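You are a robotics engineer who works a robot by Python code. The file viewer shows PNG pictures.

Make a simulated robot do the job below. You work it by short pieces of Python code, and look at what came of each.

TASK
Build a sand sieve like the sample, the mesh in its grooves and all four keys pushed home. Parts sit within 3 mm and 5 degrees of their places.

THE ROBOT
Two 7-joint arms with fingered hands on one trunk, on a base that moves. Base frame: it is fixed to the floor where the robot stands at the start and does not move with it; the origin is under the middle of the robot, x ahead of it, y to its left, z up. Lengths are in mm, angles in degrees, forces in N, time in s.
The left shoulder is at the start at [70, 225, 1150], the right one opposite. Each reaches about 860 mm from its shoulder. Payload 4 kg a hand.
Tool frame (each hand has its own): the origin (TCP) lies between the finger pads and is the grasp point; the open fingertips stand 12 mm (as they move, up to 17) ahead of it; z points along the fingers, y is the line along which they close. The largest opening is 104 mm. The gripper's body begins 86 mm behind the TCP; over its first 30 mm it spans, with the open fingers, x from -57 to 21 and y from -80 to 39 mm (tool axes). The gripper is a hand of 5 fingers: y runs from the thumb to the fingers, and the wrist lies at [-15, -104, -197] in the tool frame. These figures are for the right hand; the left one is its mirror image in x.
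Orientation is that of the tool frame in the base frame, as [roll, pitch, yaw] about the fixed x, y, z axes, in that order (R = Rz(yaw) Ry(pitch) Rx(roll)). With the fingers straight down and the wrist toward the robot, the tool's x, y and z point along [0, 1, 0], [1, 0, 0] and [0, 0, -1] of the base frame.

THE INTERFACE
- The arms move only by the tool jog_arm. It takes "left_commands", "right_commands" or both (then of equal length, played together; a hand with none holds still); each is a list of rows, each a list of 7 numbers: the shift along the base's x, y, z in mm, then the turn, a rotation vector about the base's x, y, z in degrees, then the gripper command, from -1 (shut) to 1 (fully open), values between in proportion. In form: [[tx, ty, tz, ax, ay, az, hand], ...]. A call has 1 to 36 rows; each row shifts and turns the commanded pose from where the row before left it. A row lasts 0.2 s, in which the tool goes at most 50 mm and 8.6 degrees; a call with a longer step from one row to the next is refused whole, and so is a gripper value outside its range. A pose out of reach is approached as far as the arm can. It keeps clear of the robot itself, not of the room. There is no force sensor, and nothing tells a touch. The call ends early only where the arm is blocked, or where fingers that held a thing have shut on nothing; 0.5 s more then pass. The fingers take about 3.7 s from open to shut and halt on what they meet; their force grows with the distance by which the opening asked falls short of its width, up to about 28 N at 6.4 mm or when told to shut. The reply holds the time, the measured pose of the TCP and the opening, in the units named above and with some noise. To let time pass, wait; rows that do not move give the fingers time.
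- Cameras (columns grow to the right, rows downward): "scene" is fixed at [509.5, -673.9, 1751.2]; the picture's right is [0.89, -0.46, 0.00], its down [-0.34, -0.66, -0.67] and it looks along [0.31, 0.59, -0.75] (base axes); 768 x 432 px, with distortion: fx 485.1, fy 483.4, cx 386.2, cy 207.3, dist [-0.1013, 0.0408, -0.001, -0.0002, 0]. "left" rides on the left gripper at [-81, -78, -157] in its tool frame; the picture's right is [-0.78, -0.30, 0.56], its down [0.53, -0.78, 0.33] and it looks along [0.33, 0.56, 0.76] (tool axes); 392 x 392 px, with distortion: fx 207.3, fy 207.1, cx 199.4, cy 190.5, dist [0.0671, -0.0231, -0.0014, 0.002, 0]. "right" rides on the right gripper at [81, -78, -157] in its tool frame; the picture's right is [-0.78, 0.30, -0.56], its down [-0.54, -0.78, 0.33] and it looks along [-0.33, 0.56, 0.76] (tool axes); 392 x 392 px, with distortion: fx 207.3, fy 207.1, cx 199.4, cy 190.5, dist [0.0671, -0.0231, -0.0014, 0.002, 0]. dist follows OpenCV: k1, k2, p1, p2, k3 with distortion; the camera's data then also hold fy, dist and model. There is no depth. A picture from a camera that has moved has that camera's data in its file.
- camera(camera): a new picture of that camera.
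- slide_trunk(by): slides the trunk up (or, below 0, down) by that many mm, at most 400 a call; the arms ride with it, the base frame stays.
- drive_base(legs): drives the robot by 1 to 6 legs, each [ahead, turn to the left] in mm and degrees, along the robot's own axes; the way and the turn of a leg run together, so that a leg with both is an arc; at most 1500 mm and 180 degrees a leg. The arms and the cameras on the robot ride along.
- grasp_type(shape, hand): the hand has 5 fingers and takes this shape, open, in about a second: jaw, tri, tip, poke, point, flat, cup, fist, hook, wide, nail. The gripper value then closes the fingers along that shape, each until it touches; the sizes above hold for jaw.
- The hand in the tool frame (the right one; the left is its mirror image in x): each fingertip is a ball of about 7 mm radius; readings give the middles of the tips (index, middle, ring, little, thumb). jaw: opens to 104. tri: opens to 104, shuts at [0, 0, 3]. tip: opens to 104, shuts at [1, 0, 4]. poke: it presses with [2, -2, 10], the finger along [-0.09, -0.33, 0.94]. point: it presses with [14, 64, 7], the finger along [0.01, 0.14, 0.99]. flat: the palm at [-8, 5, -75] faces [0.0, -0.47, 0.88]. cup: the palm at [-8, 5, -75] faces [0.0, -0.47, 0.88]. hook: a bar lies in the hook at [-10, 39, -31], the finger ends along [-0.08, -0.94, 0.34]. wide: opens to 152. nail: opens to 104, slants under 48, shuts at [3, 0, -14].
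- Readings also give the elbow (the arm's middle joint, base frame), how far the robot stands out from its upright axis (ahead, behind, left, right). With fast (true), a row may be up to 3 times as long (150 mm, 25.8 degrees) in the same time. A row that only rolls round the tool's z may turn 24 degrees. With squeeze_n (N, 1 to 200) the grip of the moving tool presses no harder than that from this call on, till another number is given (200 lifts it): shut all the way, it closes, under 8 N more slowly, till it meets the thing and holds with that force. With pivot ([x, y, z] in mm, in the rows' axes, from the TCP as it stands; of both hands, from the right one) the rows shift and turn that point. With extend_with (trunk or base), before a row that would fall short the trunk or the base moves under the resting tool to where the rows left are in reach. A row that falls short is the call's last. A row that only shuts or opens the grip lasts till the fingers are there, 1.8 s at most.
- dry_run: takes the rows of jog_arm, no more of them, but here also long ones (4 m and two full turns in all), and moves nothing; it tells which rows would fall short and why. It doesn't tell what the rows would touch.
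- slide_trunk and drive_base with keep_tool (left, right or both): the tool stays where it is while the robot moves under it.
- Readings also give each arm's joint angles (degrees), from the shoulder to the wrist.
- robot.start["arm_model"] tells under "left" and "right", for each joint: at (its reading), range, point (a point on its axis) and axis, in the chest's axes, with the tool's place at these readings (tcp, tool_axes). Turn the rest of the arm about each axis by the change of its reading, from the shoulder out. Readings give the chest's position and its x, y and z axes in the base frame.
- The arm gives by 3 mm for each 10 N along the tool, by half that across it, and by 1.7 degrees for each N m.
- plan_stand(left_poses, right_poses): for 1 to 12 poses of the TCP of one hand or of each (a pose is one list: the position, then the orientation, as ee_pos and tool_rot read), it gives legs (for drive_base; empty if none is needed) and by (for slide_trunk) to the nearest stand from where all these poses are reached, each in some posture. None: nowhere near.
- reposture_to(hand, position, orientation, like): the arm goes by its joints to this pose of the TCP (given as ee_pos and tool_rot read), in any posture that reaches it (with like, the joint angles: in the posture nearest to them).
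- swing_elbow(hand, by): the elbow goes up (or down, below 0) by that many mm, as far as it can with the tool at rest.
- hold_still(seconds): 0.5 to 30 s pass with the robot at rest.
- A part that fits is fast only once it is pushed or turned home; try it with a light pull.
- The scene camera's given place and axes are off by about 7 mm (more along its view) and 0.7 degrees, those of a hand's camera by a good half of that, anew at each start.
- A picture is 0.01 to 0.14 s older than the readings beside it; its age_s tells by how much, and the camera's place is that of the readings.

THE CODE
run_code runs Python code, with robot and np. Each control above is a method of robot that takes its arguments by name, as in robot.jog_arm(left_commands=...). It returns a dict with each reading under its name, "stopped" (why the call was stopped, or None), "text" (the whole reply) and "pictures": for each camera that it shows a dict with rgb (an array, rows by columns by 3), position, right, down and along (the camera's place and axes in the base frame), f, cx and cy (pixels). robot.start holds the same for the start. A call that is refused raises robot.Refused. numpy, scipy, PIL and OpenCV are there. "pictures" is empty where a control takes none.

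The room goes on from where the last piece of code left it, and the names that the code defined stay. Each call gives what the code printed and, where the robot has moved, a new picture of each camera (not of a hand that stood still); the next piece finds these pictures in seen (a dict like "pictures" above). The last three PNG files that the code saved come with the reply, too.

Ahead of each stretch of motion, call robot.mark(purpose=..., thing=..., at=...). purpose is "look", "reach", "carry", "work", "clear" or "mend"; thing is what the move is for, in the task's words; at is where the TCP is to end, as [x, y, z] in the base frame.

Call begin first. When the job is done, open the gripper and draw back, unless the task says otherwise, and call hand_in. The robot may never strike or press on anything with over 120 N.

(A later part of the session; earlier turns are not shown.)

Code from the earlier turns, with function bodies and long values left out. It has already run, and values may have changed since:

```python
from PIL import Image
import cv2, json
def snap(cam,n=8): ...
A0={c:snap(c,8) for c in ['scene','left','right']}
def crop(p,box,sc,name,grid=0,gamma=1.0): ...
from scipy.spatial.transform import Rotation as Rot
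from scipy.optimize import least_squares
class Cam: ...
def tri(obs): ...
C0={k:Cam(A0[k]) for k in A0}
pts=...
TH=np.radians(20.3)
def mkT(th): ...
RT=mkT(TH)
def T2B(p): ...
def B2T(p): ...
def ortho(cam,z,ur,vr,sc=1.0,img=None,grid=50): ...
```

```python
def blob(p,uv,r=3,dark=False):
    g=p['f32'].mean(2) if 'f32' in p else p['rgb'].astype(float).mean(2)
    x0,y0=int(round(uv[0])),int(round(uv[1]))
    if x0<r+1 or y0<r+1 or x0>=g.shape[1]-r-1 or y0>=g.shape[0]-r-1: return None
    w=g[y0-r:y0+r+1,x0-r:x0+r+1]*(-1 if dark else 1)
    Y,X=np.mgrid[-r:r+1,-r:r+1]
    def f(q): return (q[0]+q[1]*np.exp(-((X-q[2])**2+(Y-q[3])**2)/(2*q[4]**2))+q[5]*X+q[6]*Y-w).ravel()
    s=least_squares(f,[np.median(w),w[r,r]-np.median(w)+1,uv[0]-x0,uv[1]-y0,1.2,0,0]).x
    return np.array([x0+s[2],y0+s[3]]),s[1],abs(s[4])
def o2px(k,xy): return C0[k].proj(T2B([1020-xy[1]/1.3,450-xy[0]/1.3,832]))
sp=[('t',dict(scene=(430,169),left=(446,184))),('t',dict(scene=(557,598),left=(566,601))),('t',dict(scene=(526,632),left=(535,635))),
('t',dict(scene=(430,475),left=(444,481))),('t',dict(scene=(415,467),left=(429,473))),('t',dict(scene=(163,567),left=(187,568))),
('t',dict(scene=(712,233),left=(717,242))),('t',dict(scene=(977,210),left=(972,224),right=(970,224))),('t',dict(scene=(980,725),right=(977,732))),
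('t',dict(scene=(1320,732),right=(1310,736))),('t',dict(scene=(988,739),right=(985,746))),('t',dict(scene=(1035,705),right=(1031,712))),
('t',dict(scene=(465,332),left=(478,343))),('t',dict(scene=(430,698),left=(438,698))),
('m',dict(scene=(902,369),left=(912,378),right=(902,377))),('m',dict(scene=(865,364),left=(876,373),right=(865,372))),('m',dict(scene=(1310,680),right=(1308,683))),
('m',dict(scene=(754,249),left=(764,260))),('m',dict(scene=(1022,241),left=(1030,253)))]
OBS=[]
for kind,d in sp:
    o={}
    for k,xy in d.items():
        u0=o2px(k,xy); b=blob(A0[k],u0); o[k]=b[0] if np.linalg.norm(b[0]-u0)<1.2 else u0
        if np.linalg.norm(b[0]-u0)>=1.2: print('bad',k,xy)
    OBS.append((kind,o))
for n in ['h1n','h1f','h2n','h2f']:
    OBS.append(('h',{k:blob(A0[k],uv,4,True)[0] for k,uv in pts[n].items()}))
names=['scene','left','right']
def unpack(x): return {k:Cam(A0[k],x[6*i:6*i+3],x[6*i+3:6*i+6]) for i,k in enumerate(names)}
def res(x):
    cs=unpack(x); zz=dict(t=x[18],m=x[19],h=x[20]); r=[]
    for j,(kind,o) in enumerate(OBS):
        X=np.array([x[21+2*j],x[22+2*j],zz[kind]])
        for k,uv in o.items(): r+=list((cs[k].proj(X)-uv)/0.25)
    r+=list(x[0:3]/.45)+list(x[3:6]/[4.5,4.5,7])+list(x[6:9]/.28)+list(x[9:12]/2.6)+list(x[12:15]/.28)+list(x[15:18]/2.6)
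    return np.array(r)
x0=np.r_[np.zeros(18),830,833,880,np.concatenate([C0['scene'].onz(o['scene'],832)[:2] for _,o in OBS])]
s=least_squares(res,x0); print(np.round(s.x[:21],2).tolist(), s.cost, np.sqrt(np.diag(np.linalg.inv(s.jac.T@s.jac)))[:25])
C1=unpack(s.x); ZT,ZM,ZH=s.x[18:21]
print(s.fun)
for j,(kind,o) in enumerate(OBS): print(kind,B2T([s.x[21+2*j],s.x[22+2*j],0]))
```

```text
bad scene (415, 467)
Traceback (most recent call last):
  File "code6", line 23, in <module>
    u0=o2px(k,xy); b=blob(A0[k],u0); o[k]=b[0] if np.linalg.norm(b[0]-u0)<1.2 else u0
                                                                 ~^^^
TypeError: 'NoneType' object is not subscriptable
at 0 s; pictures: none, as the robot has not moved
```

```python
OBS=[]
for kind,d in sp:
    o={}
    for k,xy in d.items():
        u0=o2px(k,xy); b=blob(A0[k],u0); ok=b is not None and np.linalg.norm(b[0]-u0)<1.2
        o[k]=b[0] if ok else u0
        if not ok: print('bad',k,xy)
    OBS.append((kind,o))
for n in ['h1n','h1f','h2n','h2f']:
    OBS.append(('h',{k:blob(A0[k],uv,4,True)[0] for k,uv in pts[n].items()}))
names=['scene','left','right']
def unpack(x): return {k:Cam(A0[k],x[6*i:6*i+3],x[6*i+3:6*i+6]) for i,k in enumerate(names)}
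def res(x):
    cs=unpack(x); zz=dict(t=x[18],m=x[19],h=x[20]); r=[]
    for j,(kind,o) in enumerate(OBS):
        X=np.array([x[21+2*j],x[22+2*j],zz[kind]])
        for k,uv in o.items(): r+=list((cs[k].proj(X)-uv)/0.25)
    r+=list(x[0:3]/.45)+list(x[3:6]/[4.5,4.5,7])+list(x[6:9]/.28)+list(x[9:12]/2.6)+list(x[12:15]/.28)+list(x[15:18]/2.6)
    return np.array(r)
x0=np.r_[np.zeros(18),830,833,880,np.concatenate([C0['scene'].onz(o['scene'],832)[:2] for _,o in OBS])]
s=least_squares(res,x0); print(np.round(s.x[:21],2).tolist(), s.cost, np.sqrt(np.diag(np.linalg.inv(s.jac.T@s.jac)))[:25])
C1=unpack(s.x); ZT,ZM,ZH=s.x[18:21]; BA0=s.x.copy()
print(s.fun)
for j,(kind,o) in enumerate(OBS): print(kind,B2T([s.x[21+2*j],s.x[22+2*j],0]))
```

```text
bad scene (415, 467)
bad left (187, 568)
bad scene (712, 233)
bad right (977, 732)
bad scene (754, 249)
[-0.52, 0.29, -0.19, -5.12, -2.76, 1.11, -0.16, -0.16, -0.18, -1.26, 1.87, -1.91, -0.28, 0.17, 0.15, 2.04, -0.37, 4.32, 821.78, 829.6, 880.38] 19.411045571485285 [0.1 0.2 0.1 3.2 2.6 5.3 0.2 0.2 0.2 2.2 2.2 2.  0.2 0.2 0.1 2.  2.  1.8 3.5 3.4 3.1 3.4 4.  2.2 2.7]
[ 0.4  0.6 -0.4  0.3 -0.6  0.6 -0.3 -0.3 -0.1 -0.4  0.2 -0.1  0.5 -0.3  0.2  0.3  0.2 -0.8  0.4  0.1 -0.2  0.5 -0.3 -0.1  1.3 -0.1  0.5  1.4 -0.7 -0.2  0.1
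 -0.6  0.2 -0.4 -1.  -0.2  0.4 -0.3  0.  -0.7  0.5  0.6  0.6  0.3 -0.3  0.1 -0.5  0.6  0.1 -0.6  0.6  0.7 -0.3  0.5  0.1  0.1 -0.   0.   0.3  0.4 -0.1  0.1
 -0.2  0.1  0.4  0.3 -0.2  0.4  0.   0.2  0.6  0.2 -0.7  0.3 -1.7 -1.7  0.5 -1.7  0.   0.5 -0.3  0.  -0.  -0.4  0.2  0.3  0.2 -0.1 -0.2  0.3 -0.7  0.5  0.5
 -0.9  0.4 -0.3 -0.5  0.6 -1.2  0.6 -0.4 -1.1 -0.6  0.2 -0.6 -0.6 -0.7 -0.5  0.7 -0.7 -1.   0.6  0.5  0.8 -0.1  1.7]
t [886.4 114.7   0. ]
t [556.3  18.2   0. ]
t [530.   42.3   0. ]
t [652.1 114.6   0. ]
t [658.2 127.1   0. ]
t [582.  318.3   0. ]
t [ 839.5 -101.2    0. ]
t [ 857.5 -301.9    0. ]
t [ 460.  -305.7    0. ]
t [ 455.5 -567.1    0. ]
t [ 448.1 -311.7    0. ]
t [ 476.2 -348.     0. ]
t [761.4  87.    0. ]
t [480.  118.9   0. ]
m [ 731.5 -250.2    0. ]
m [ 735.5 -221.7    0. ]
m [ 494.2 -561.5    0. ]
m [ 822.1 -136.5    0. ]
m [ 828.1 -341.9    0. ]
h [ 535.7 -488.     0. ]
h [ 746.9 -488.4    0. ]
h [ 536.2 -545.9    0. ]
h [ 746.8 -546.3    0. ]
at 0 s; pictures: none, as the robot has not moved
```

```python
def tr(n,C=None,**d):
    C=C or C1
    X,e=tri([(C[c],np.array(uv)) for c,uv in d.items()]); print(n,B2T(X),e); return B2T(X)
def oz(n,k,uv,z,C=None):
    C=C or C1
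    X=B2T(C[k].onz(uv,z)); print(n,k,X); return X
def ou(n,k,uv,u,C=None):
    C=C or C1
    X=B2T(C[k].onplane(uv,T2B([u,0,0]),RT[:,0])); print(n,k,X); return X
def ov(n,k,uv,v,C=None):
    C=C or C1
    X=B2T(C[k].onplane(uv,T2B([0,v,0]),RT[:,1])); print(n,k,X); return X
tr('A top nl',scene=(319.8,185.3),left=(282.5,134.2))
tr('A top fl',scene=(324.5,181.5),left=(276.7,131))
tr('A bot nl',scene=(322.3,200.3),left=(290.3,148.5))
tr('A top fr',scene=(423.3,252.3),right=(150.3,93.5))
tr('A top nr',scene=(418.8,256.5),right=(150.3,99))
oz('A bot nr','scene',(417.6,270.8),ZM)
tr('A mortL',scene=(328.7,196.5),left=(298.3,125))
tr('A mortR',scene=(407.2,254.2),right=(131.5,99.5))
tr('B top nr',scene=(409,182.3),left=(273.5,53.5))
tr('B top fr',scene=(413.2,179.3),left=(270,52))
tr('B bot nr',scene=(408.2,197.6),left=(280,73.5),right=(75,29.5))
oz('B bot nl','scene',(327.3,141.3),ZT)
tr('B mortL',scene=(333.2,136.2),left=(196.2,157.2))
tr('B mortR',scene=(399.5,181.6),left=(266.3,72.3))
tr('mesh fr',scene=(378.3,263.5),right=(107.3,115))
tr('mesh inner fr',scene=(371.5,263.5),right=(99.7,117.3))
tr('E1 sh nr',scene=(374.7,329),right=(163.5,184.3))
tr('E1 sh nl',scene=(369.2,324.5),right=(156,183))
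tr('E1 sh fr',scene=(429,275),right=(169.5,116.5))
tr('E2 sh nr',scene=(396.7,347.3),right=(189,191))
tr('E2 sh nl',scene=(391,342.5),right=(182.3,190))
tr('E2 sh fr',scene=(450.7,290.6),right=(190,127))
oz('E1 bot nr','scene',(375.3,341.5),ZM);oz('E1 bot nl','right',(145,192.3),ZM);oz('E1 bot fl','right',(152.5,128),ZM)
oz('E2 bot nr','scene',(396.3,359.3),ZM);oz('E2 bot nl','right',(170,197.8),ZM);oz('E2 bot fl','right',(173.3,137),ZM)
tr('k1 top',scene=(339,317),right=(125,188.5))
tr('k2 top',scene=(358,298.5),right=(129.5,161))
tr('k3 top',scene=(376.3,281.5),right=(133.2,136.5))
tr('k4 top',scene=(394,265.5),right=(136.6,114))
for n,k in zip('abc',['scene','left','right']):
    Image.fromarray(ortho(C1[k],885,(480,980),(-600,60),2)).save(n+'.png')
```

```text
A top nl [ 751.5 -129.6  888.4] [0.2 0.1]
A top fl [ 766.  -130.2  889.7] [0.4 0.3]
A bot nl [ 751.1 -130.8  833.1] [0.2 0.1]
A top fr [ 764.  -448.5  891.1] [0.3 0.3]
A top nr [ 747.3 -449.3  892.9] [0.2 0.1]
A bot nr scene [ 751.5 -447.   829.6]
A mortL [ 748.7 -162.2  872.9] [0. 0.]
A mortR [ 748.4 -416.5  868.1] [0.2 0.2]
B top nr [ 912.9 -281.3  881. ] [0.1 0. ]
B top fr [ 926.1 -283.3  881.5] [0.6 0.5]
B bot nr [ 914.  -281.8  822.5] [0.4 0.2 0.4]
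B bot nl scene [925.7  37.2 821.8]
B mortL [921.5   3.7 862.7] [0.1 0.1]
B mortR [ 913.4 -250.1  861.8] [0. 0.]
mesh fr [ 693.9 -378.9  855.1] [0.2 0.2]
mesh inner fr [ 684.1 -367.1  852.6] [0.1 0.1]
E1 sh nr [ 557.2 -495.9  890.6] [0.2 0.2]
E1 sh nl [ 557.  -481.   889.4] [0.1 0.1]
E1 sh fr [ 724.2 -496.2  893.5] [0. 0.]
E2 sh nr [ 556.8 -553.3  891.5] [0.2 0.2]
E2 sh nl [ 556.8 -538.3  889.8] [0.2 0.2]
E2 sh fr [ 726.2 -552.6  889.3] [0.2 0.3]
E1 bot nr scene [ 559.2 -494.5  829.6]
E1 bot nl right [ 558.6 -481.4  829.6]
E1 bot fl right [ 729.9 -481.5  829.6]
E2 bot nr scene [ 559.  -552.   829.6]
E2 bot nl right [ 559.3 -540.3  829.6]
E2 bot fl right [ 728.4 -538.4  829.6]
k1 top [ 529.2 -426.3  892. ] [0.7 0.6]
k2 top [ 583.  -425.8  894.6] [0.2 0.2]
k3 top [ 637.4 -425.6  894.4] [0. 0.]
k4 top [ 692.7 -425.8  893.6] [0. 0.]
at 0 s; pictures: a.png, b.png, c.png
```

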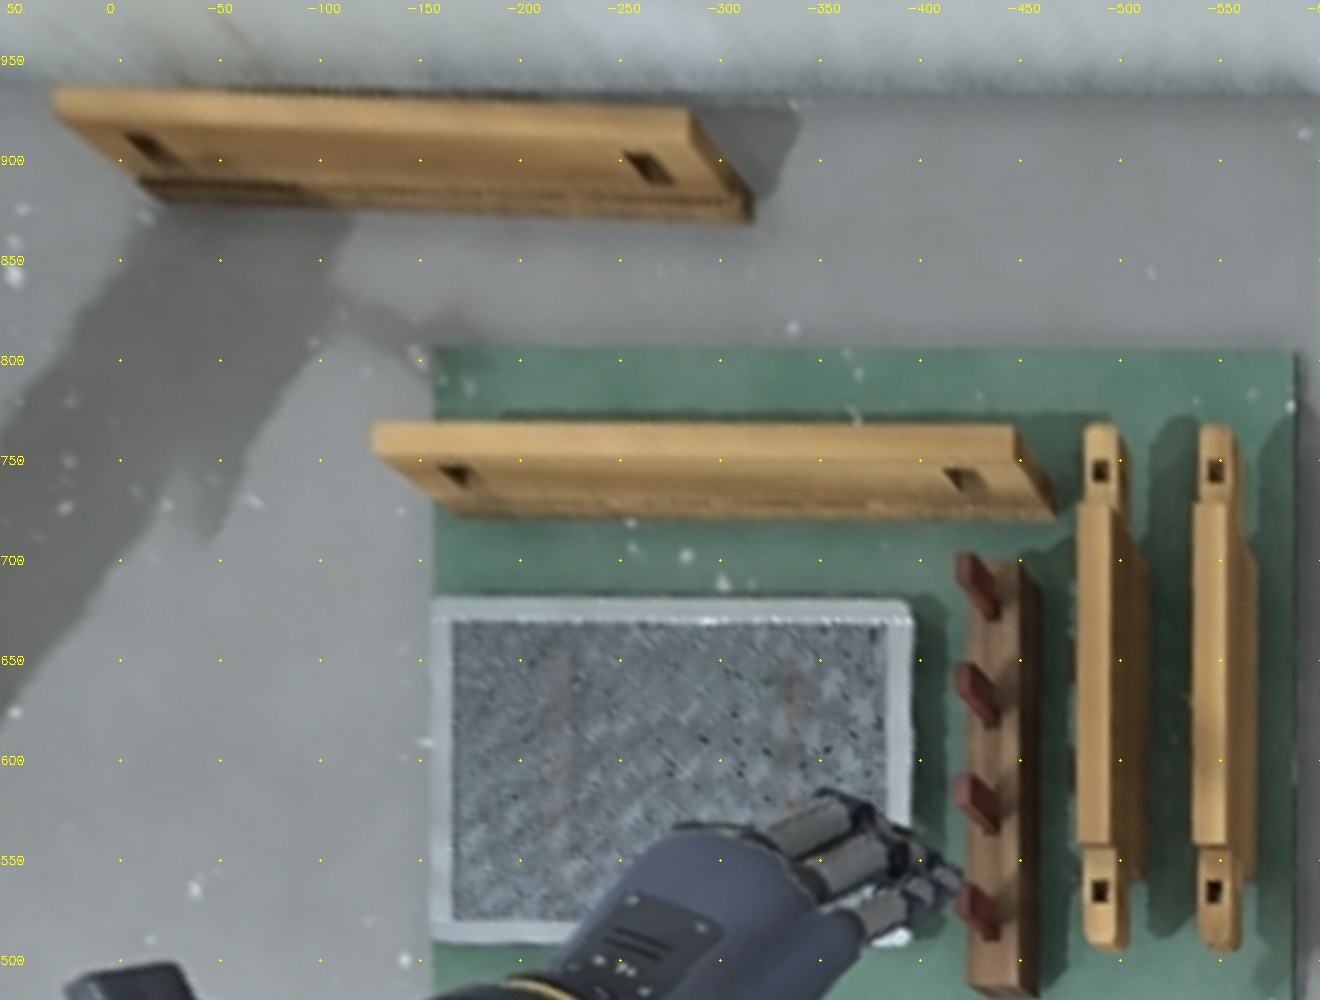

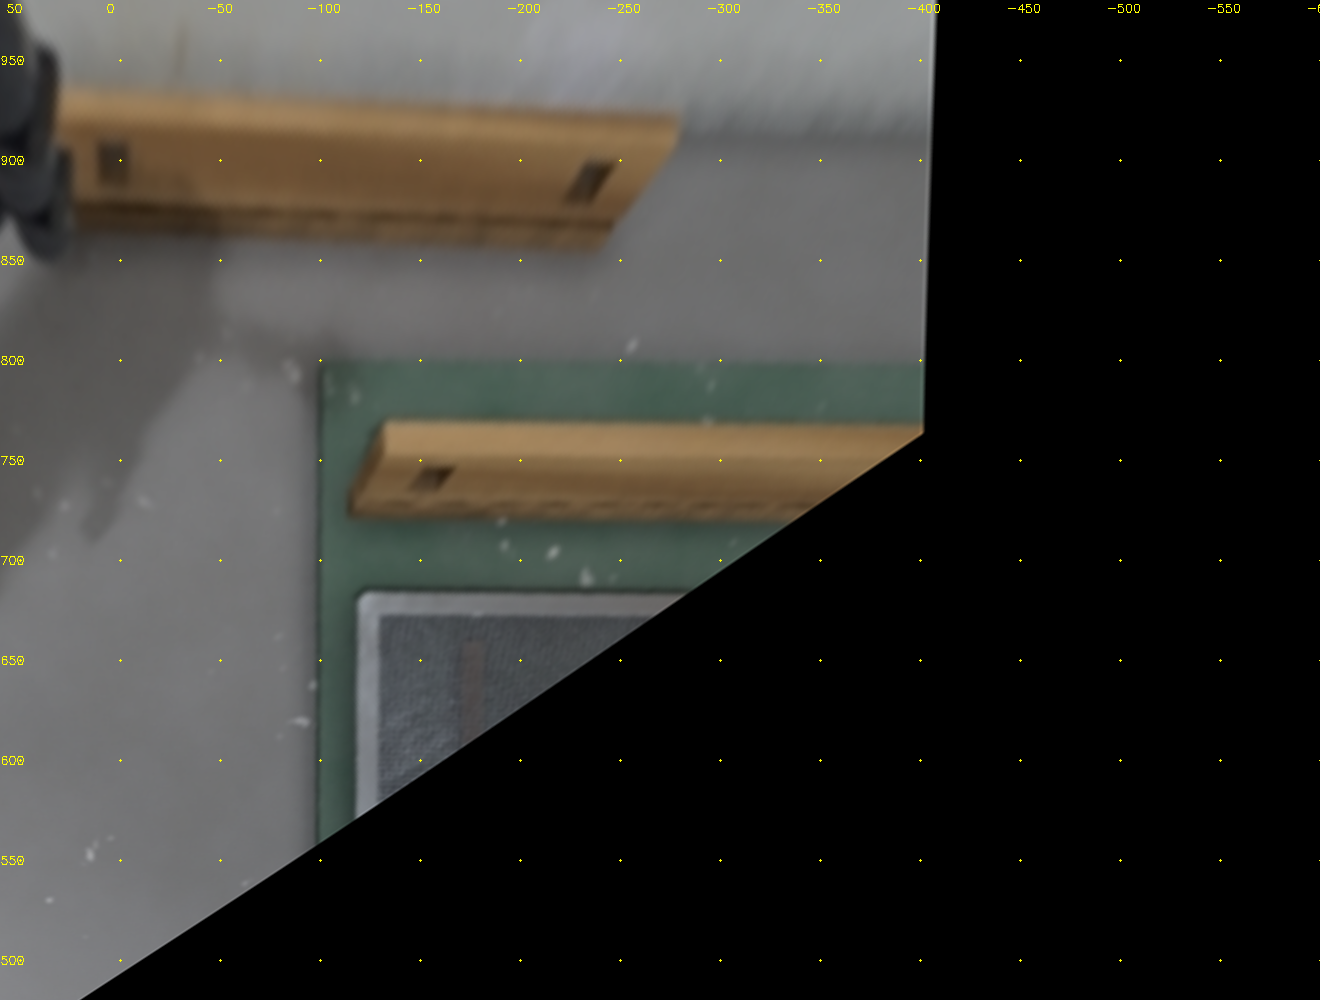

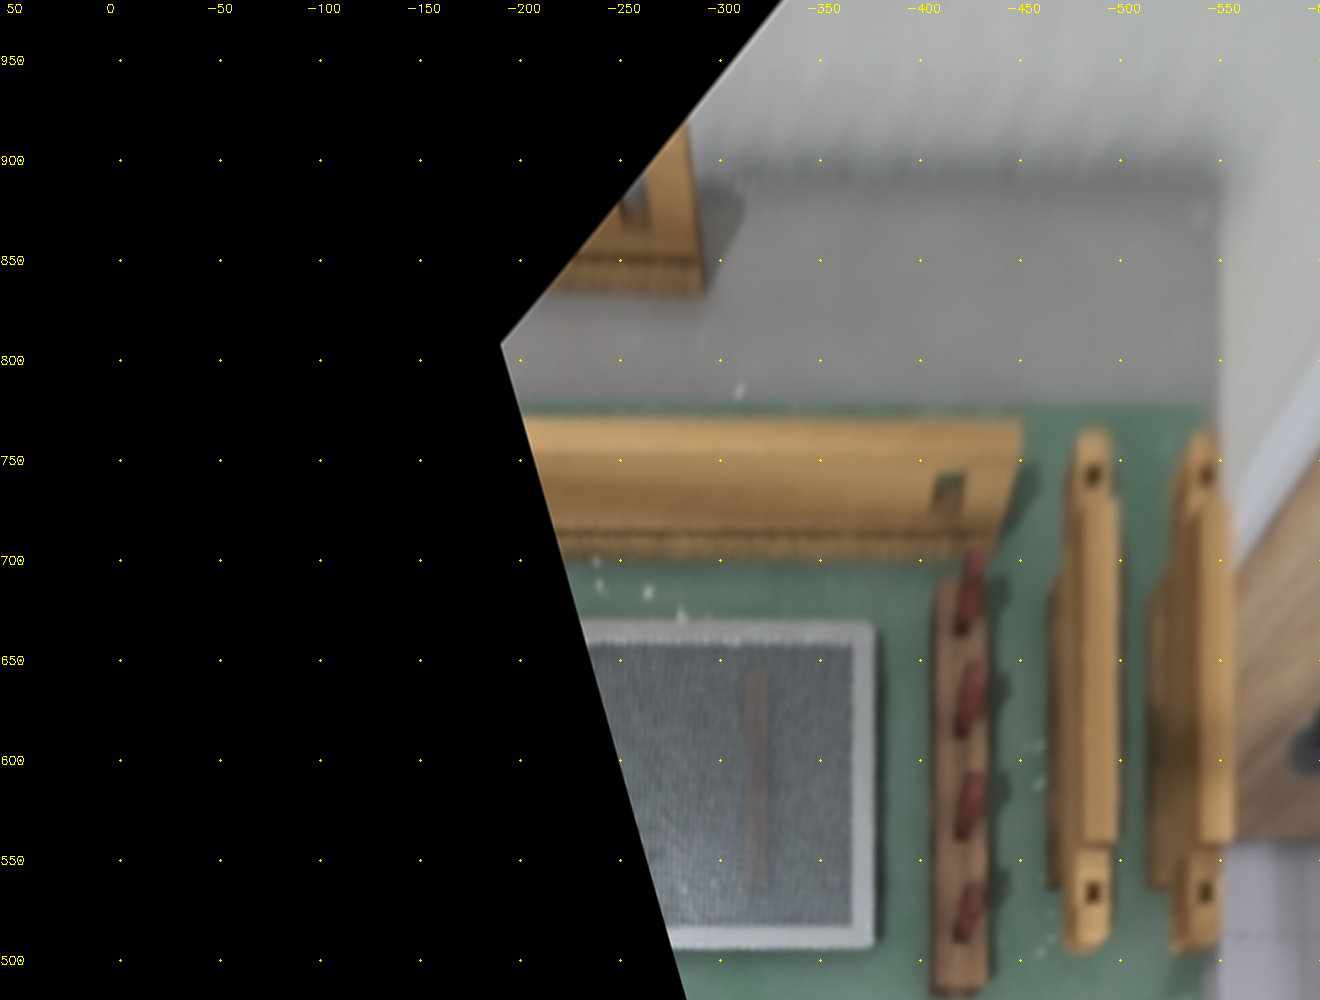

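```python
def rect(cam,o,ex,ey,xr,yr,sc,img=None,grid=10,lab=20):
    # plane in table frame; x to the right along ex, y up along ey
    xs=np.arange(xr[0],xr[1],1/sc); ys=np.arange(yr[1],yr[0],-1/sc)
    Y,X=np.meshgrid(ys,xs,indexing='ij')
    Pp=np.array(o,float)+X[...,None]*np.array(ex,float)+Y[...,None]*np.array(ey,float)
    W=T2B(Pp.reshape(-1,3)); uv=cam.proj(W); c=(W-cam.t)@cam.R
    bad=(c[:,2]<1)|(np.hypot(c[:,0],c[:,1])/c[:,2]>1.5); uv[bad]=-10
    uv=uv.reshape(X.shape+(2,)).astype(np.float32)
    a=cv2.remap(cam.p['rgb'] if img is None else img,uv[...,0],uv[...,1],cv2.INTER_CUBIC)
    if grid:
        for y in range(int(np.ceil(yr[0]/grid))*grid,int(yr[1]),grid):
            Yy=int(round((yr[1]-y)*sc))
            if y%lab==0: cv2.putText(a,str(y),(0,Yy+4),0,.4,(255,255,0),1)
            for x in range(int(np.ceil(xr[0]/grid))*grid,int(xr[1]),grid):
                Xx=int(round((x-xr[0])*sc)); 
                if 0<=Yy<a.shape[0] and 0<=Xx<a.shape[1]: a[Yy,Xx]=(255,255,0)
        for x in range(int(np.ceil(xr[0]/lab))*lab,int(xr[1]),lab):
            Xx=int(round((x-xr[0])*sc)); cv2.putText(a,str(x),(Xx-10,12),0,.4,(255,255,0),1)
    return a
def save(a,n): Image.fromarray(np.ascontiguousarray(a)).save(n)
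save(np.vstack([rect(C1[k],[750,-289,ZM],[-.005,-1,0],[0,0,1],(-175,175),(-10,80),4) for k in names]),'a.png')
save(np.vstack([rect(C1[k],[918.5,-123,ZT],[-.035,-1,0],[0,0,1],(-175,175),(-10,80),4) for k in names]),'b.png')
save(np.hstack([np.vstack([rect(C1[k],[0,0,z],[0,-1,0],[1,0,0],(120,400),(500,720),2) for k in names]) for z in (843,850,857)]),'c.png')
```

```text
at 0 s; pictures: a.png, b.png, c.png
```

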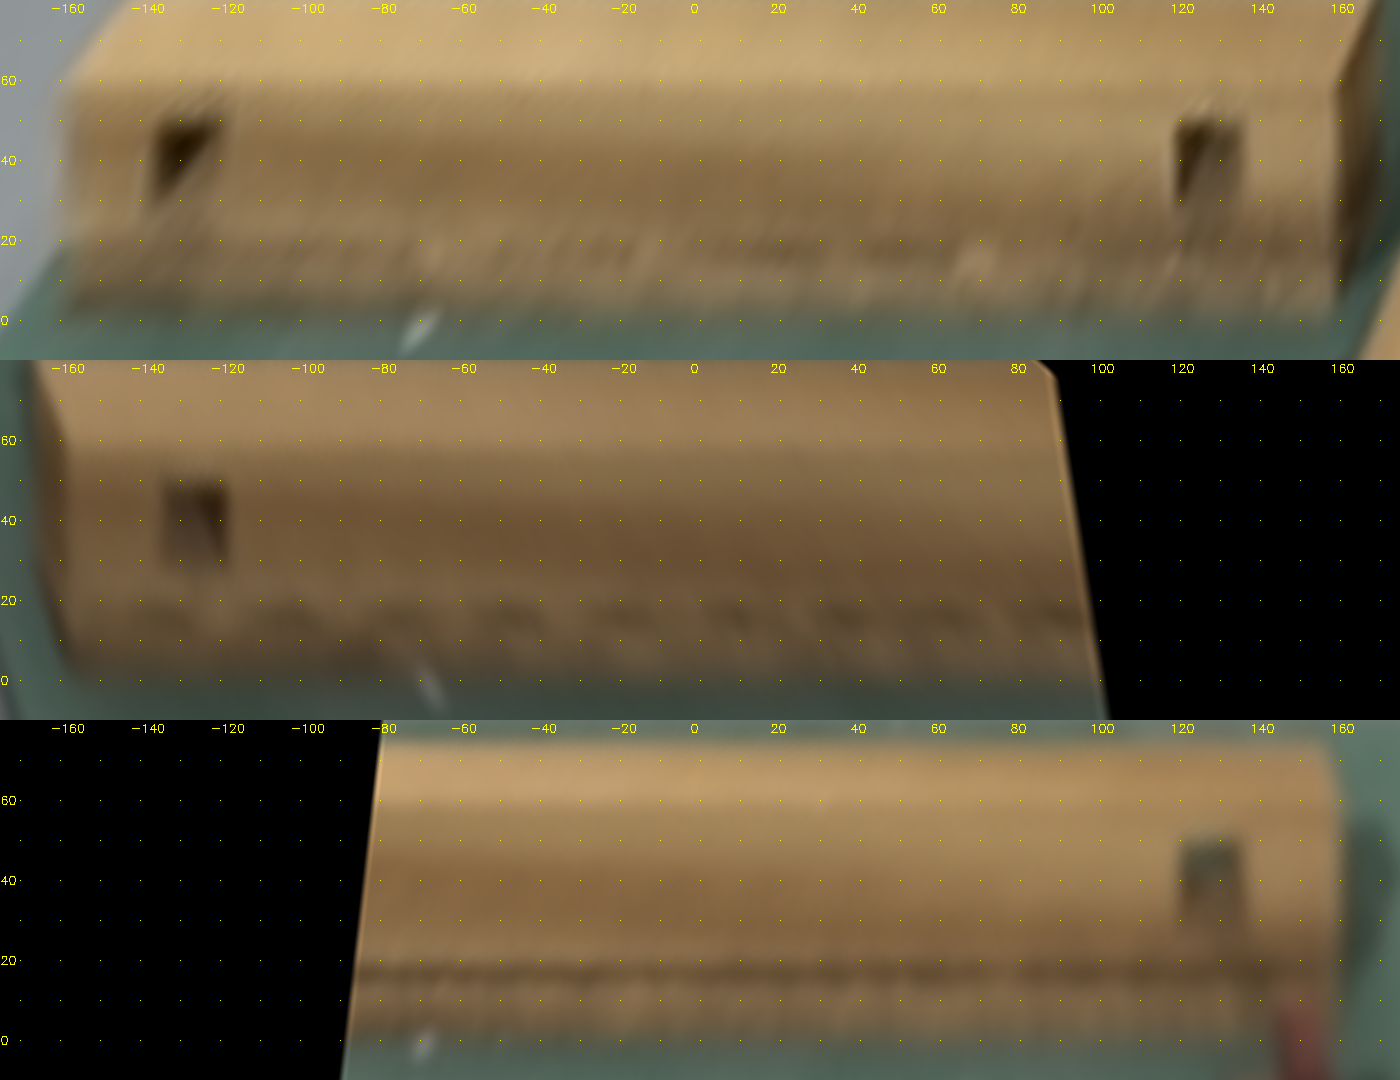

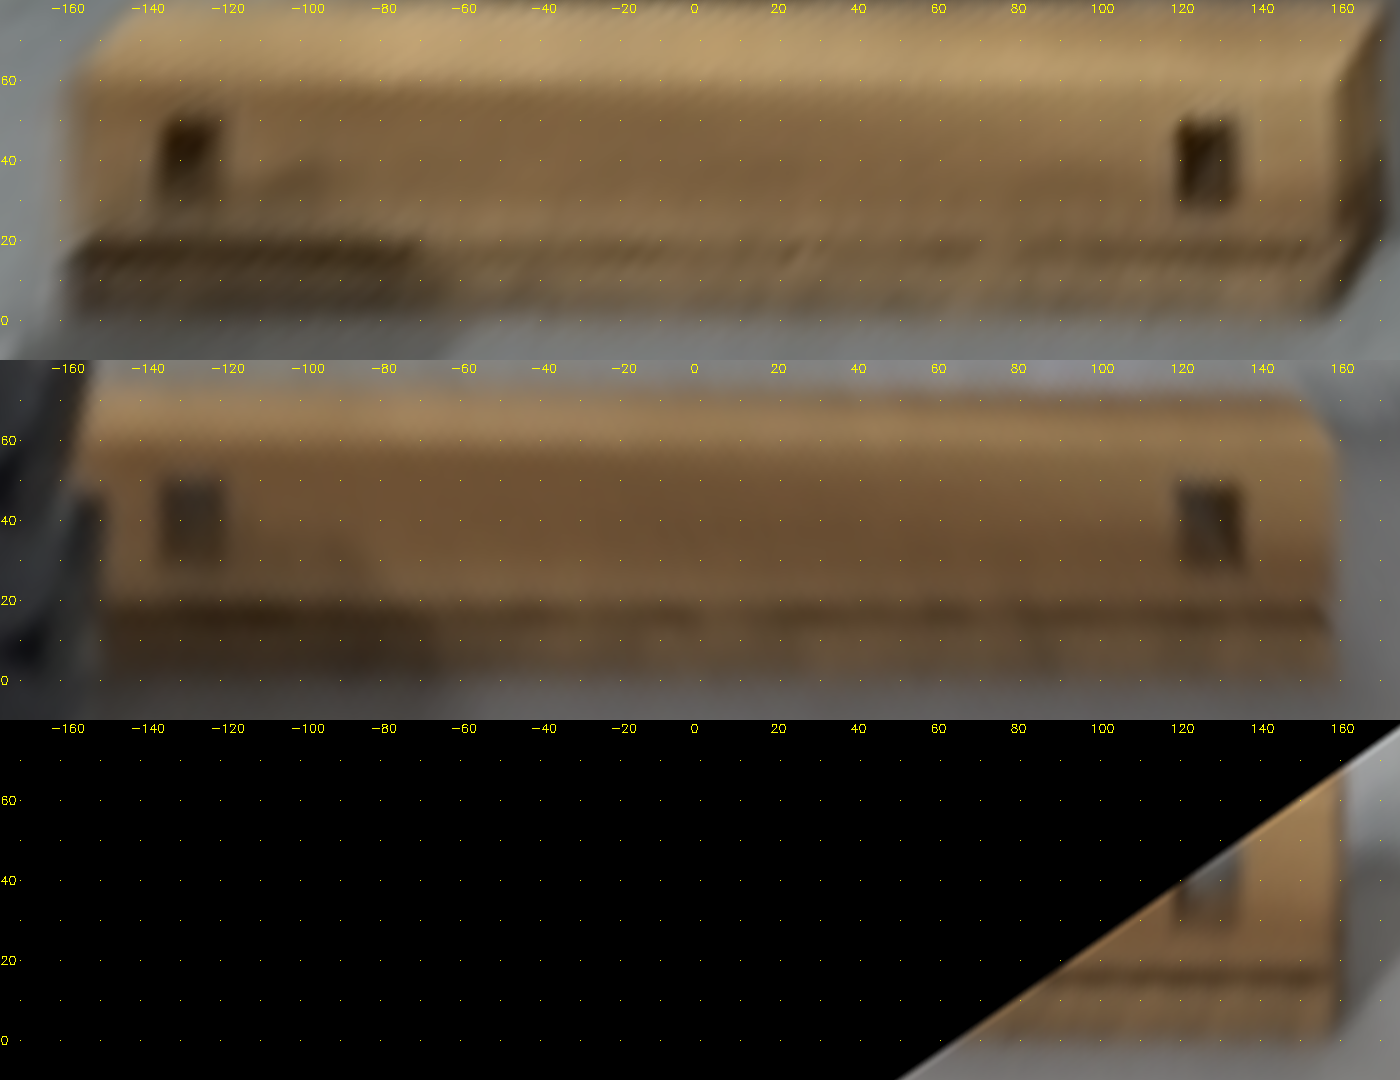

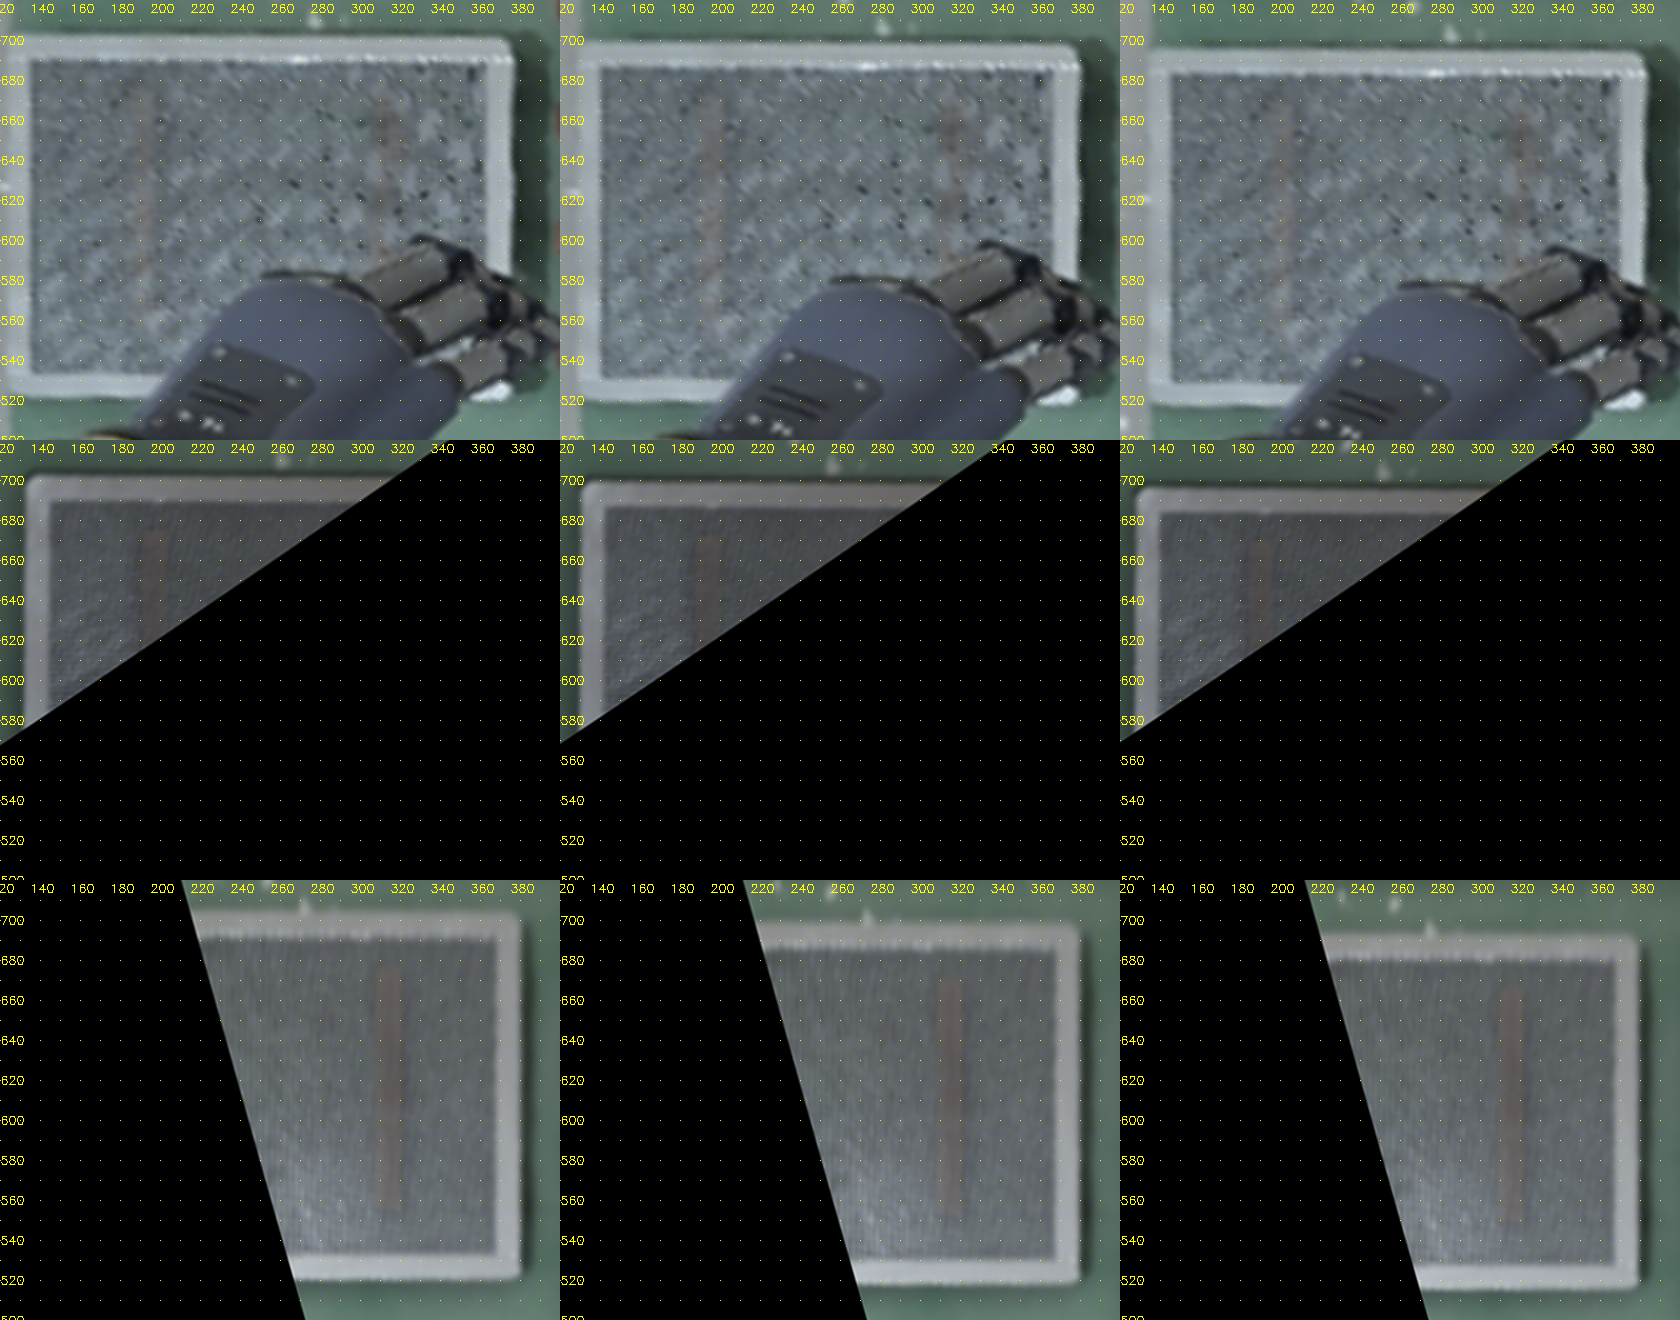

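```python
import time
t0=time.time()
A0['right']=snap('right',40); A0['left']=snap('left',30); print(time.time()-t0)
C1=unpack(BA0)
def sharp(p,s=1.2,k=1.5,g=1.0,gain=1.0):
    f=p['f32']; b=cv2.GaussianBlur(f,(0,0),s); o=np.clip((f+k*(f-b))*gain,0,255)
    return (255*(o/255)**g).astype(np.uint8)
crop(sharp(A0['right'],1.3,2,.8),(135,95,200,220),10,'a.png')
crop(sharp(A0['scene'],1,0,.6),(345,255,470,375),10,'b.png')
crop(sharp(A0['scene'],1,0,.7),(145,25,300,180),9,'c.png')
```

```text
11.056243658065796
at 0 s; pictures: a.png, b.png, c.png
```

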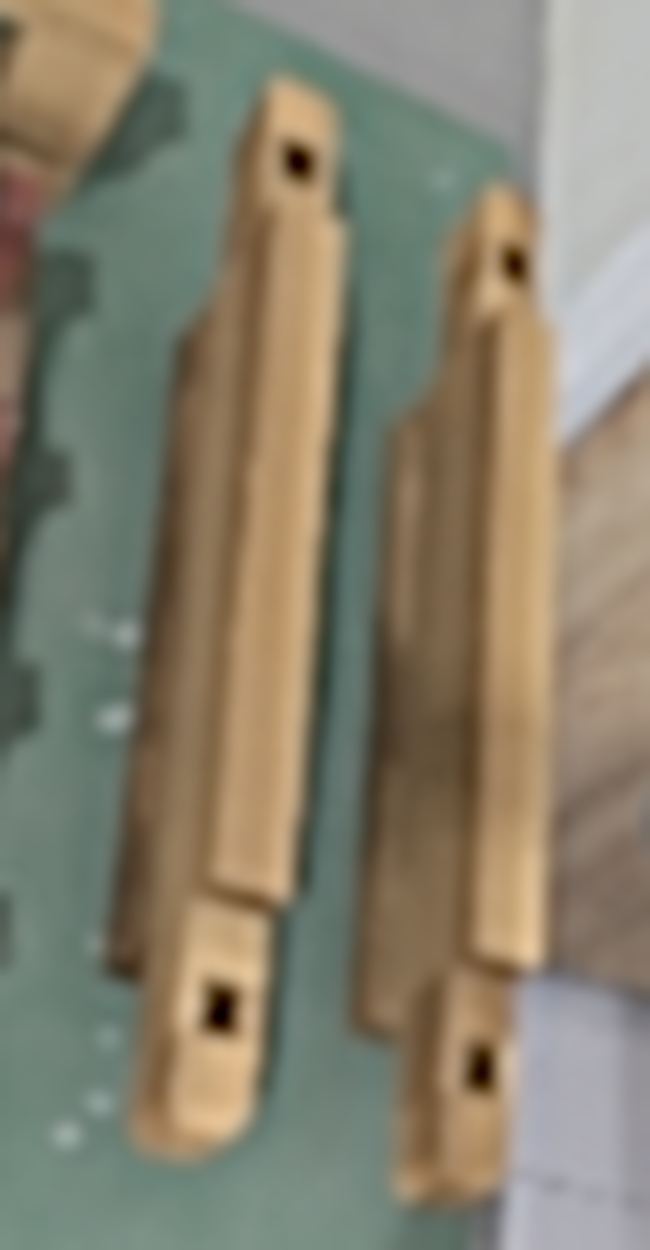

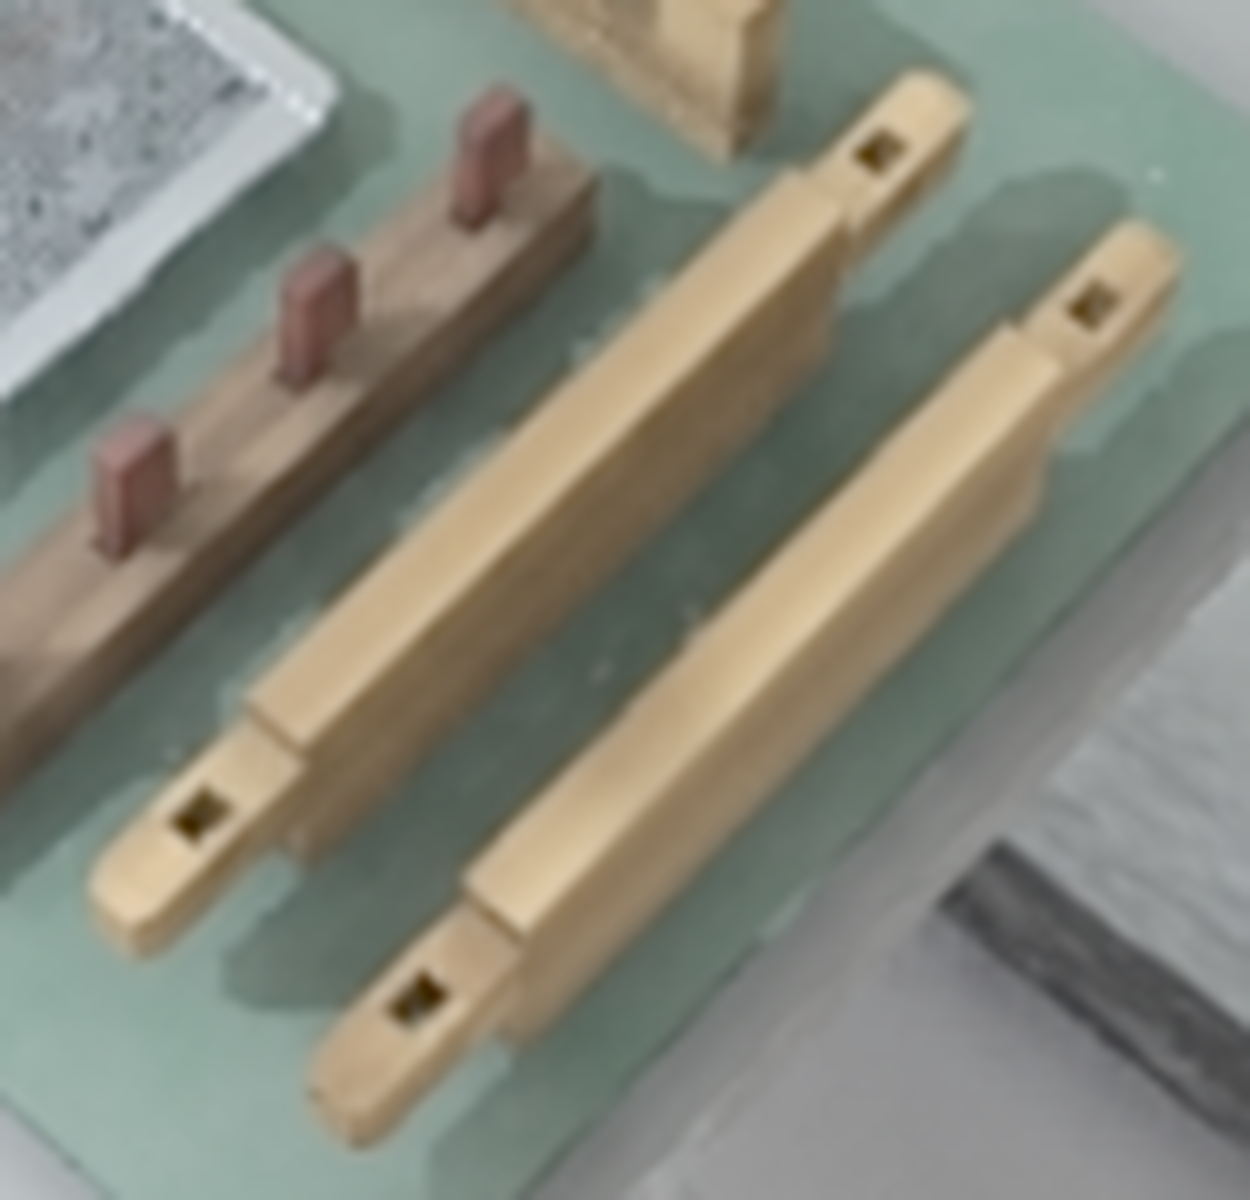

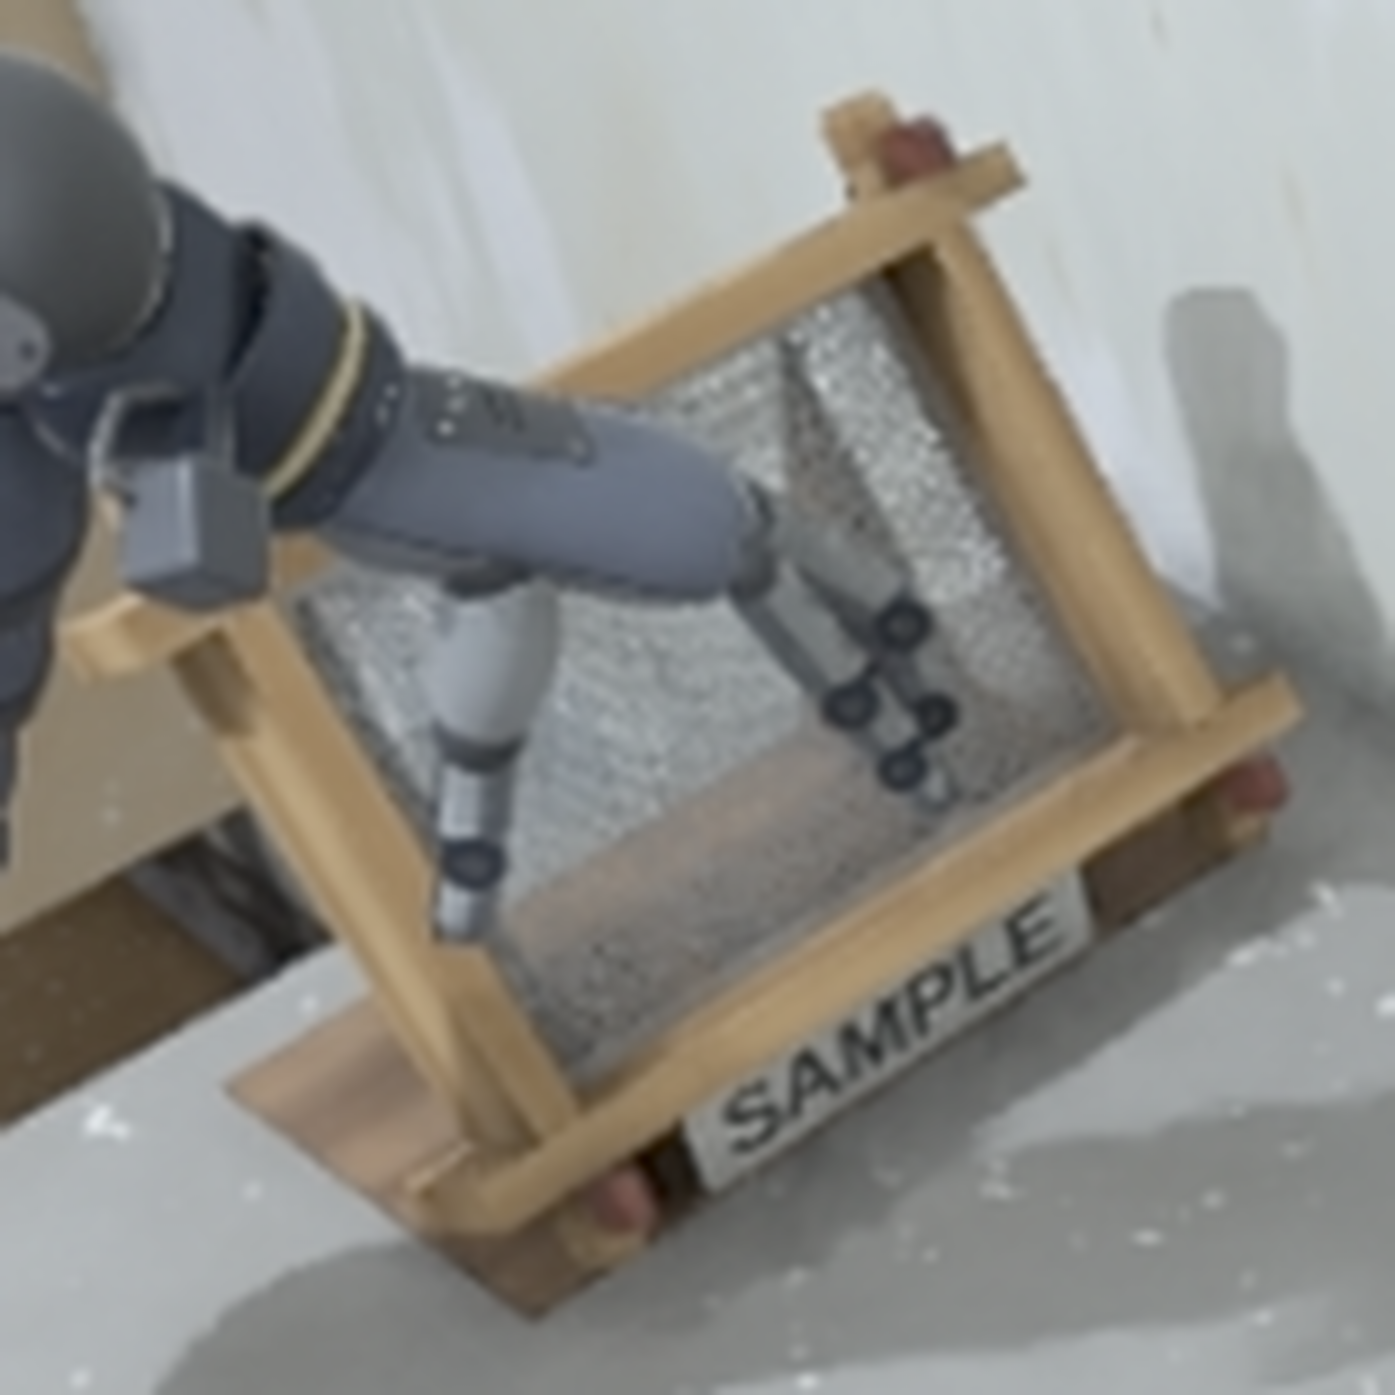

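```python
def c2p(X,Y,box,sc): return np.array([box[0]+X/sc-.5,box[1]+Y/sc-.5])
mp=np.array([[-159,-85,60],[-159,-101,60],[159,-85,60],[159,-101,60],[159,101,60],[159,85,60],[-159,101,60],[-159,85,60]],float)
ip=np.array([c2p(*q,(145,25),9) for q in [(405,1180),(430,1215),(1283,675),(1303,710),(1003,143),(1027,178),(60,635),(85,675)]])
def f(x):
    R=Rot.from_rotvec(x[:3]).as_matrix()
    r=(C1['scene'].proj(T2B(mp@R.T+x[3:]))-ip).ravel()
    return np.r_[r,C1['left'].proj(T2B(mp[1]@R.T+x[3:]))-[232,326]]
R0=Rot.from_euler('xz',[60,0],degrees=True)
s=least_squares(f,np.r_[R0.as_rotvec(),760,300,950]); print(s.x[3:],Rot.from_rotvec(s.x[:3]).as_euler('xyz',degrees=True),s.fun)
RS=Rot.from_rotvec(s.x[:3]).as_matrix(); tS=s.x[3:]
def boxedges(lo,hi):
    c=np.array([[x,y,z] for x in (lo[0],hi[0]) for y in (lo[1],hi[1]) for z in (lo[2],hi[2])],float)
    return [(c[i],c[j]) for i in range(8) for j in range(i+1,8) if bin(i^j).count('1')==1]
def overlay(cam,edges,box,sc,name=None,img=None,col=(0,255,255)):
    a=(cam.p['rgb'] if img is None else img)[box[1]:box[3],box[0]:box[2]]
    a=np.ascontiguousarray(cv2.resize(a,None,fx=sc,fy=sc,interpolation=cv2.INTER_CUBIC))
    for e in edges:
        Pp=T2B(np.linspace(e[0],e[1],12)); c=(Pp-cam.t)@cam.R
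        ok=(c[:,2]>1)&(np.hypot(c[:,0],c[:,1])/np.maximum(c[:,2],1)<1.45)
        if ok.sum()<2: continue
        uv=(cam.proj(Pp[ok])-box[:2]+.5)*sc-.5
        cv2.polylines(a,[np.round(uv*16).astype(np.int32)],False,e[2] if len(e)>2 else col,1,cv2.LINE_AA,4)
    if name: save(a,name)
    return a
def xf(edges,R,t): return [(R@e[0]+t,R@e[1]+t)+tuple(e[2:]) for e in edges]
E=[]
for sy in (-1,1):
    E+=boxedges([-159,sy*85,0],[159,sy*101,60])
    for sx in (-1,1): E+=boxedges([sx*119,sy*101,30],[sx*135,sy*132,50])
E=xf(E,RS,tS); im=sharp(A0['scene'],1,0,.7)
bs=[(230,28,266,64),(262,92,298,128),(186,142,222,178)]
save(np.vstack([np.hstack([overlay(C1['scene'],e,b,14,img=im) for b in bs]) for e in (E,[])]),'a.png')
im=sharp(A0['left'],1.3,1.5,.7)
bs=[(200,280,250,330),(50,342,100,392)]
save(np.vstack([np.hstack([overlay(C1['left'],e,b,11,img=im) for b in bs]) for e in (E,[])]),'b.png')
```

```text
[751.1 274.9 941.1] [52.2 -1.8 -1.1] [ 4.2  0.3  4.9  1.7  1.2 -0.7  1.8  0.3 -2.  -0.6 -1.6  0.7  0.3 -2.6  1.3 -1.4  1.   4.8]
at 0 s; pictures: a.png, b.png
```

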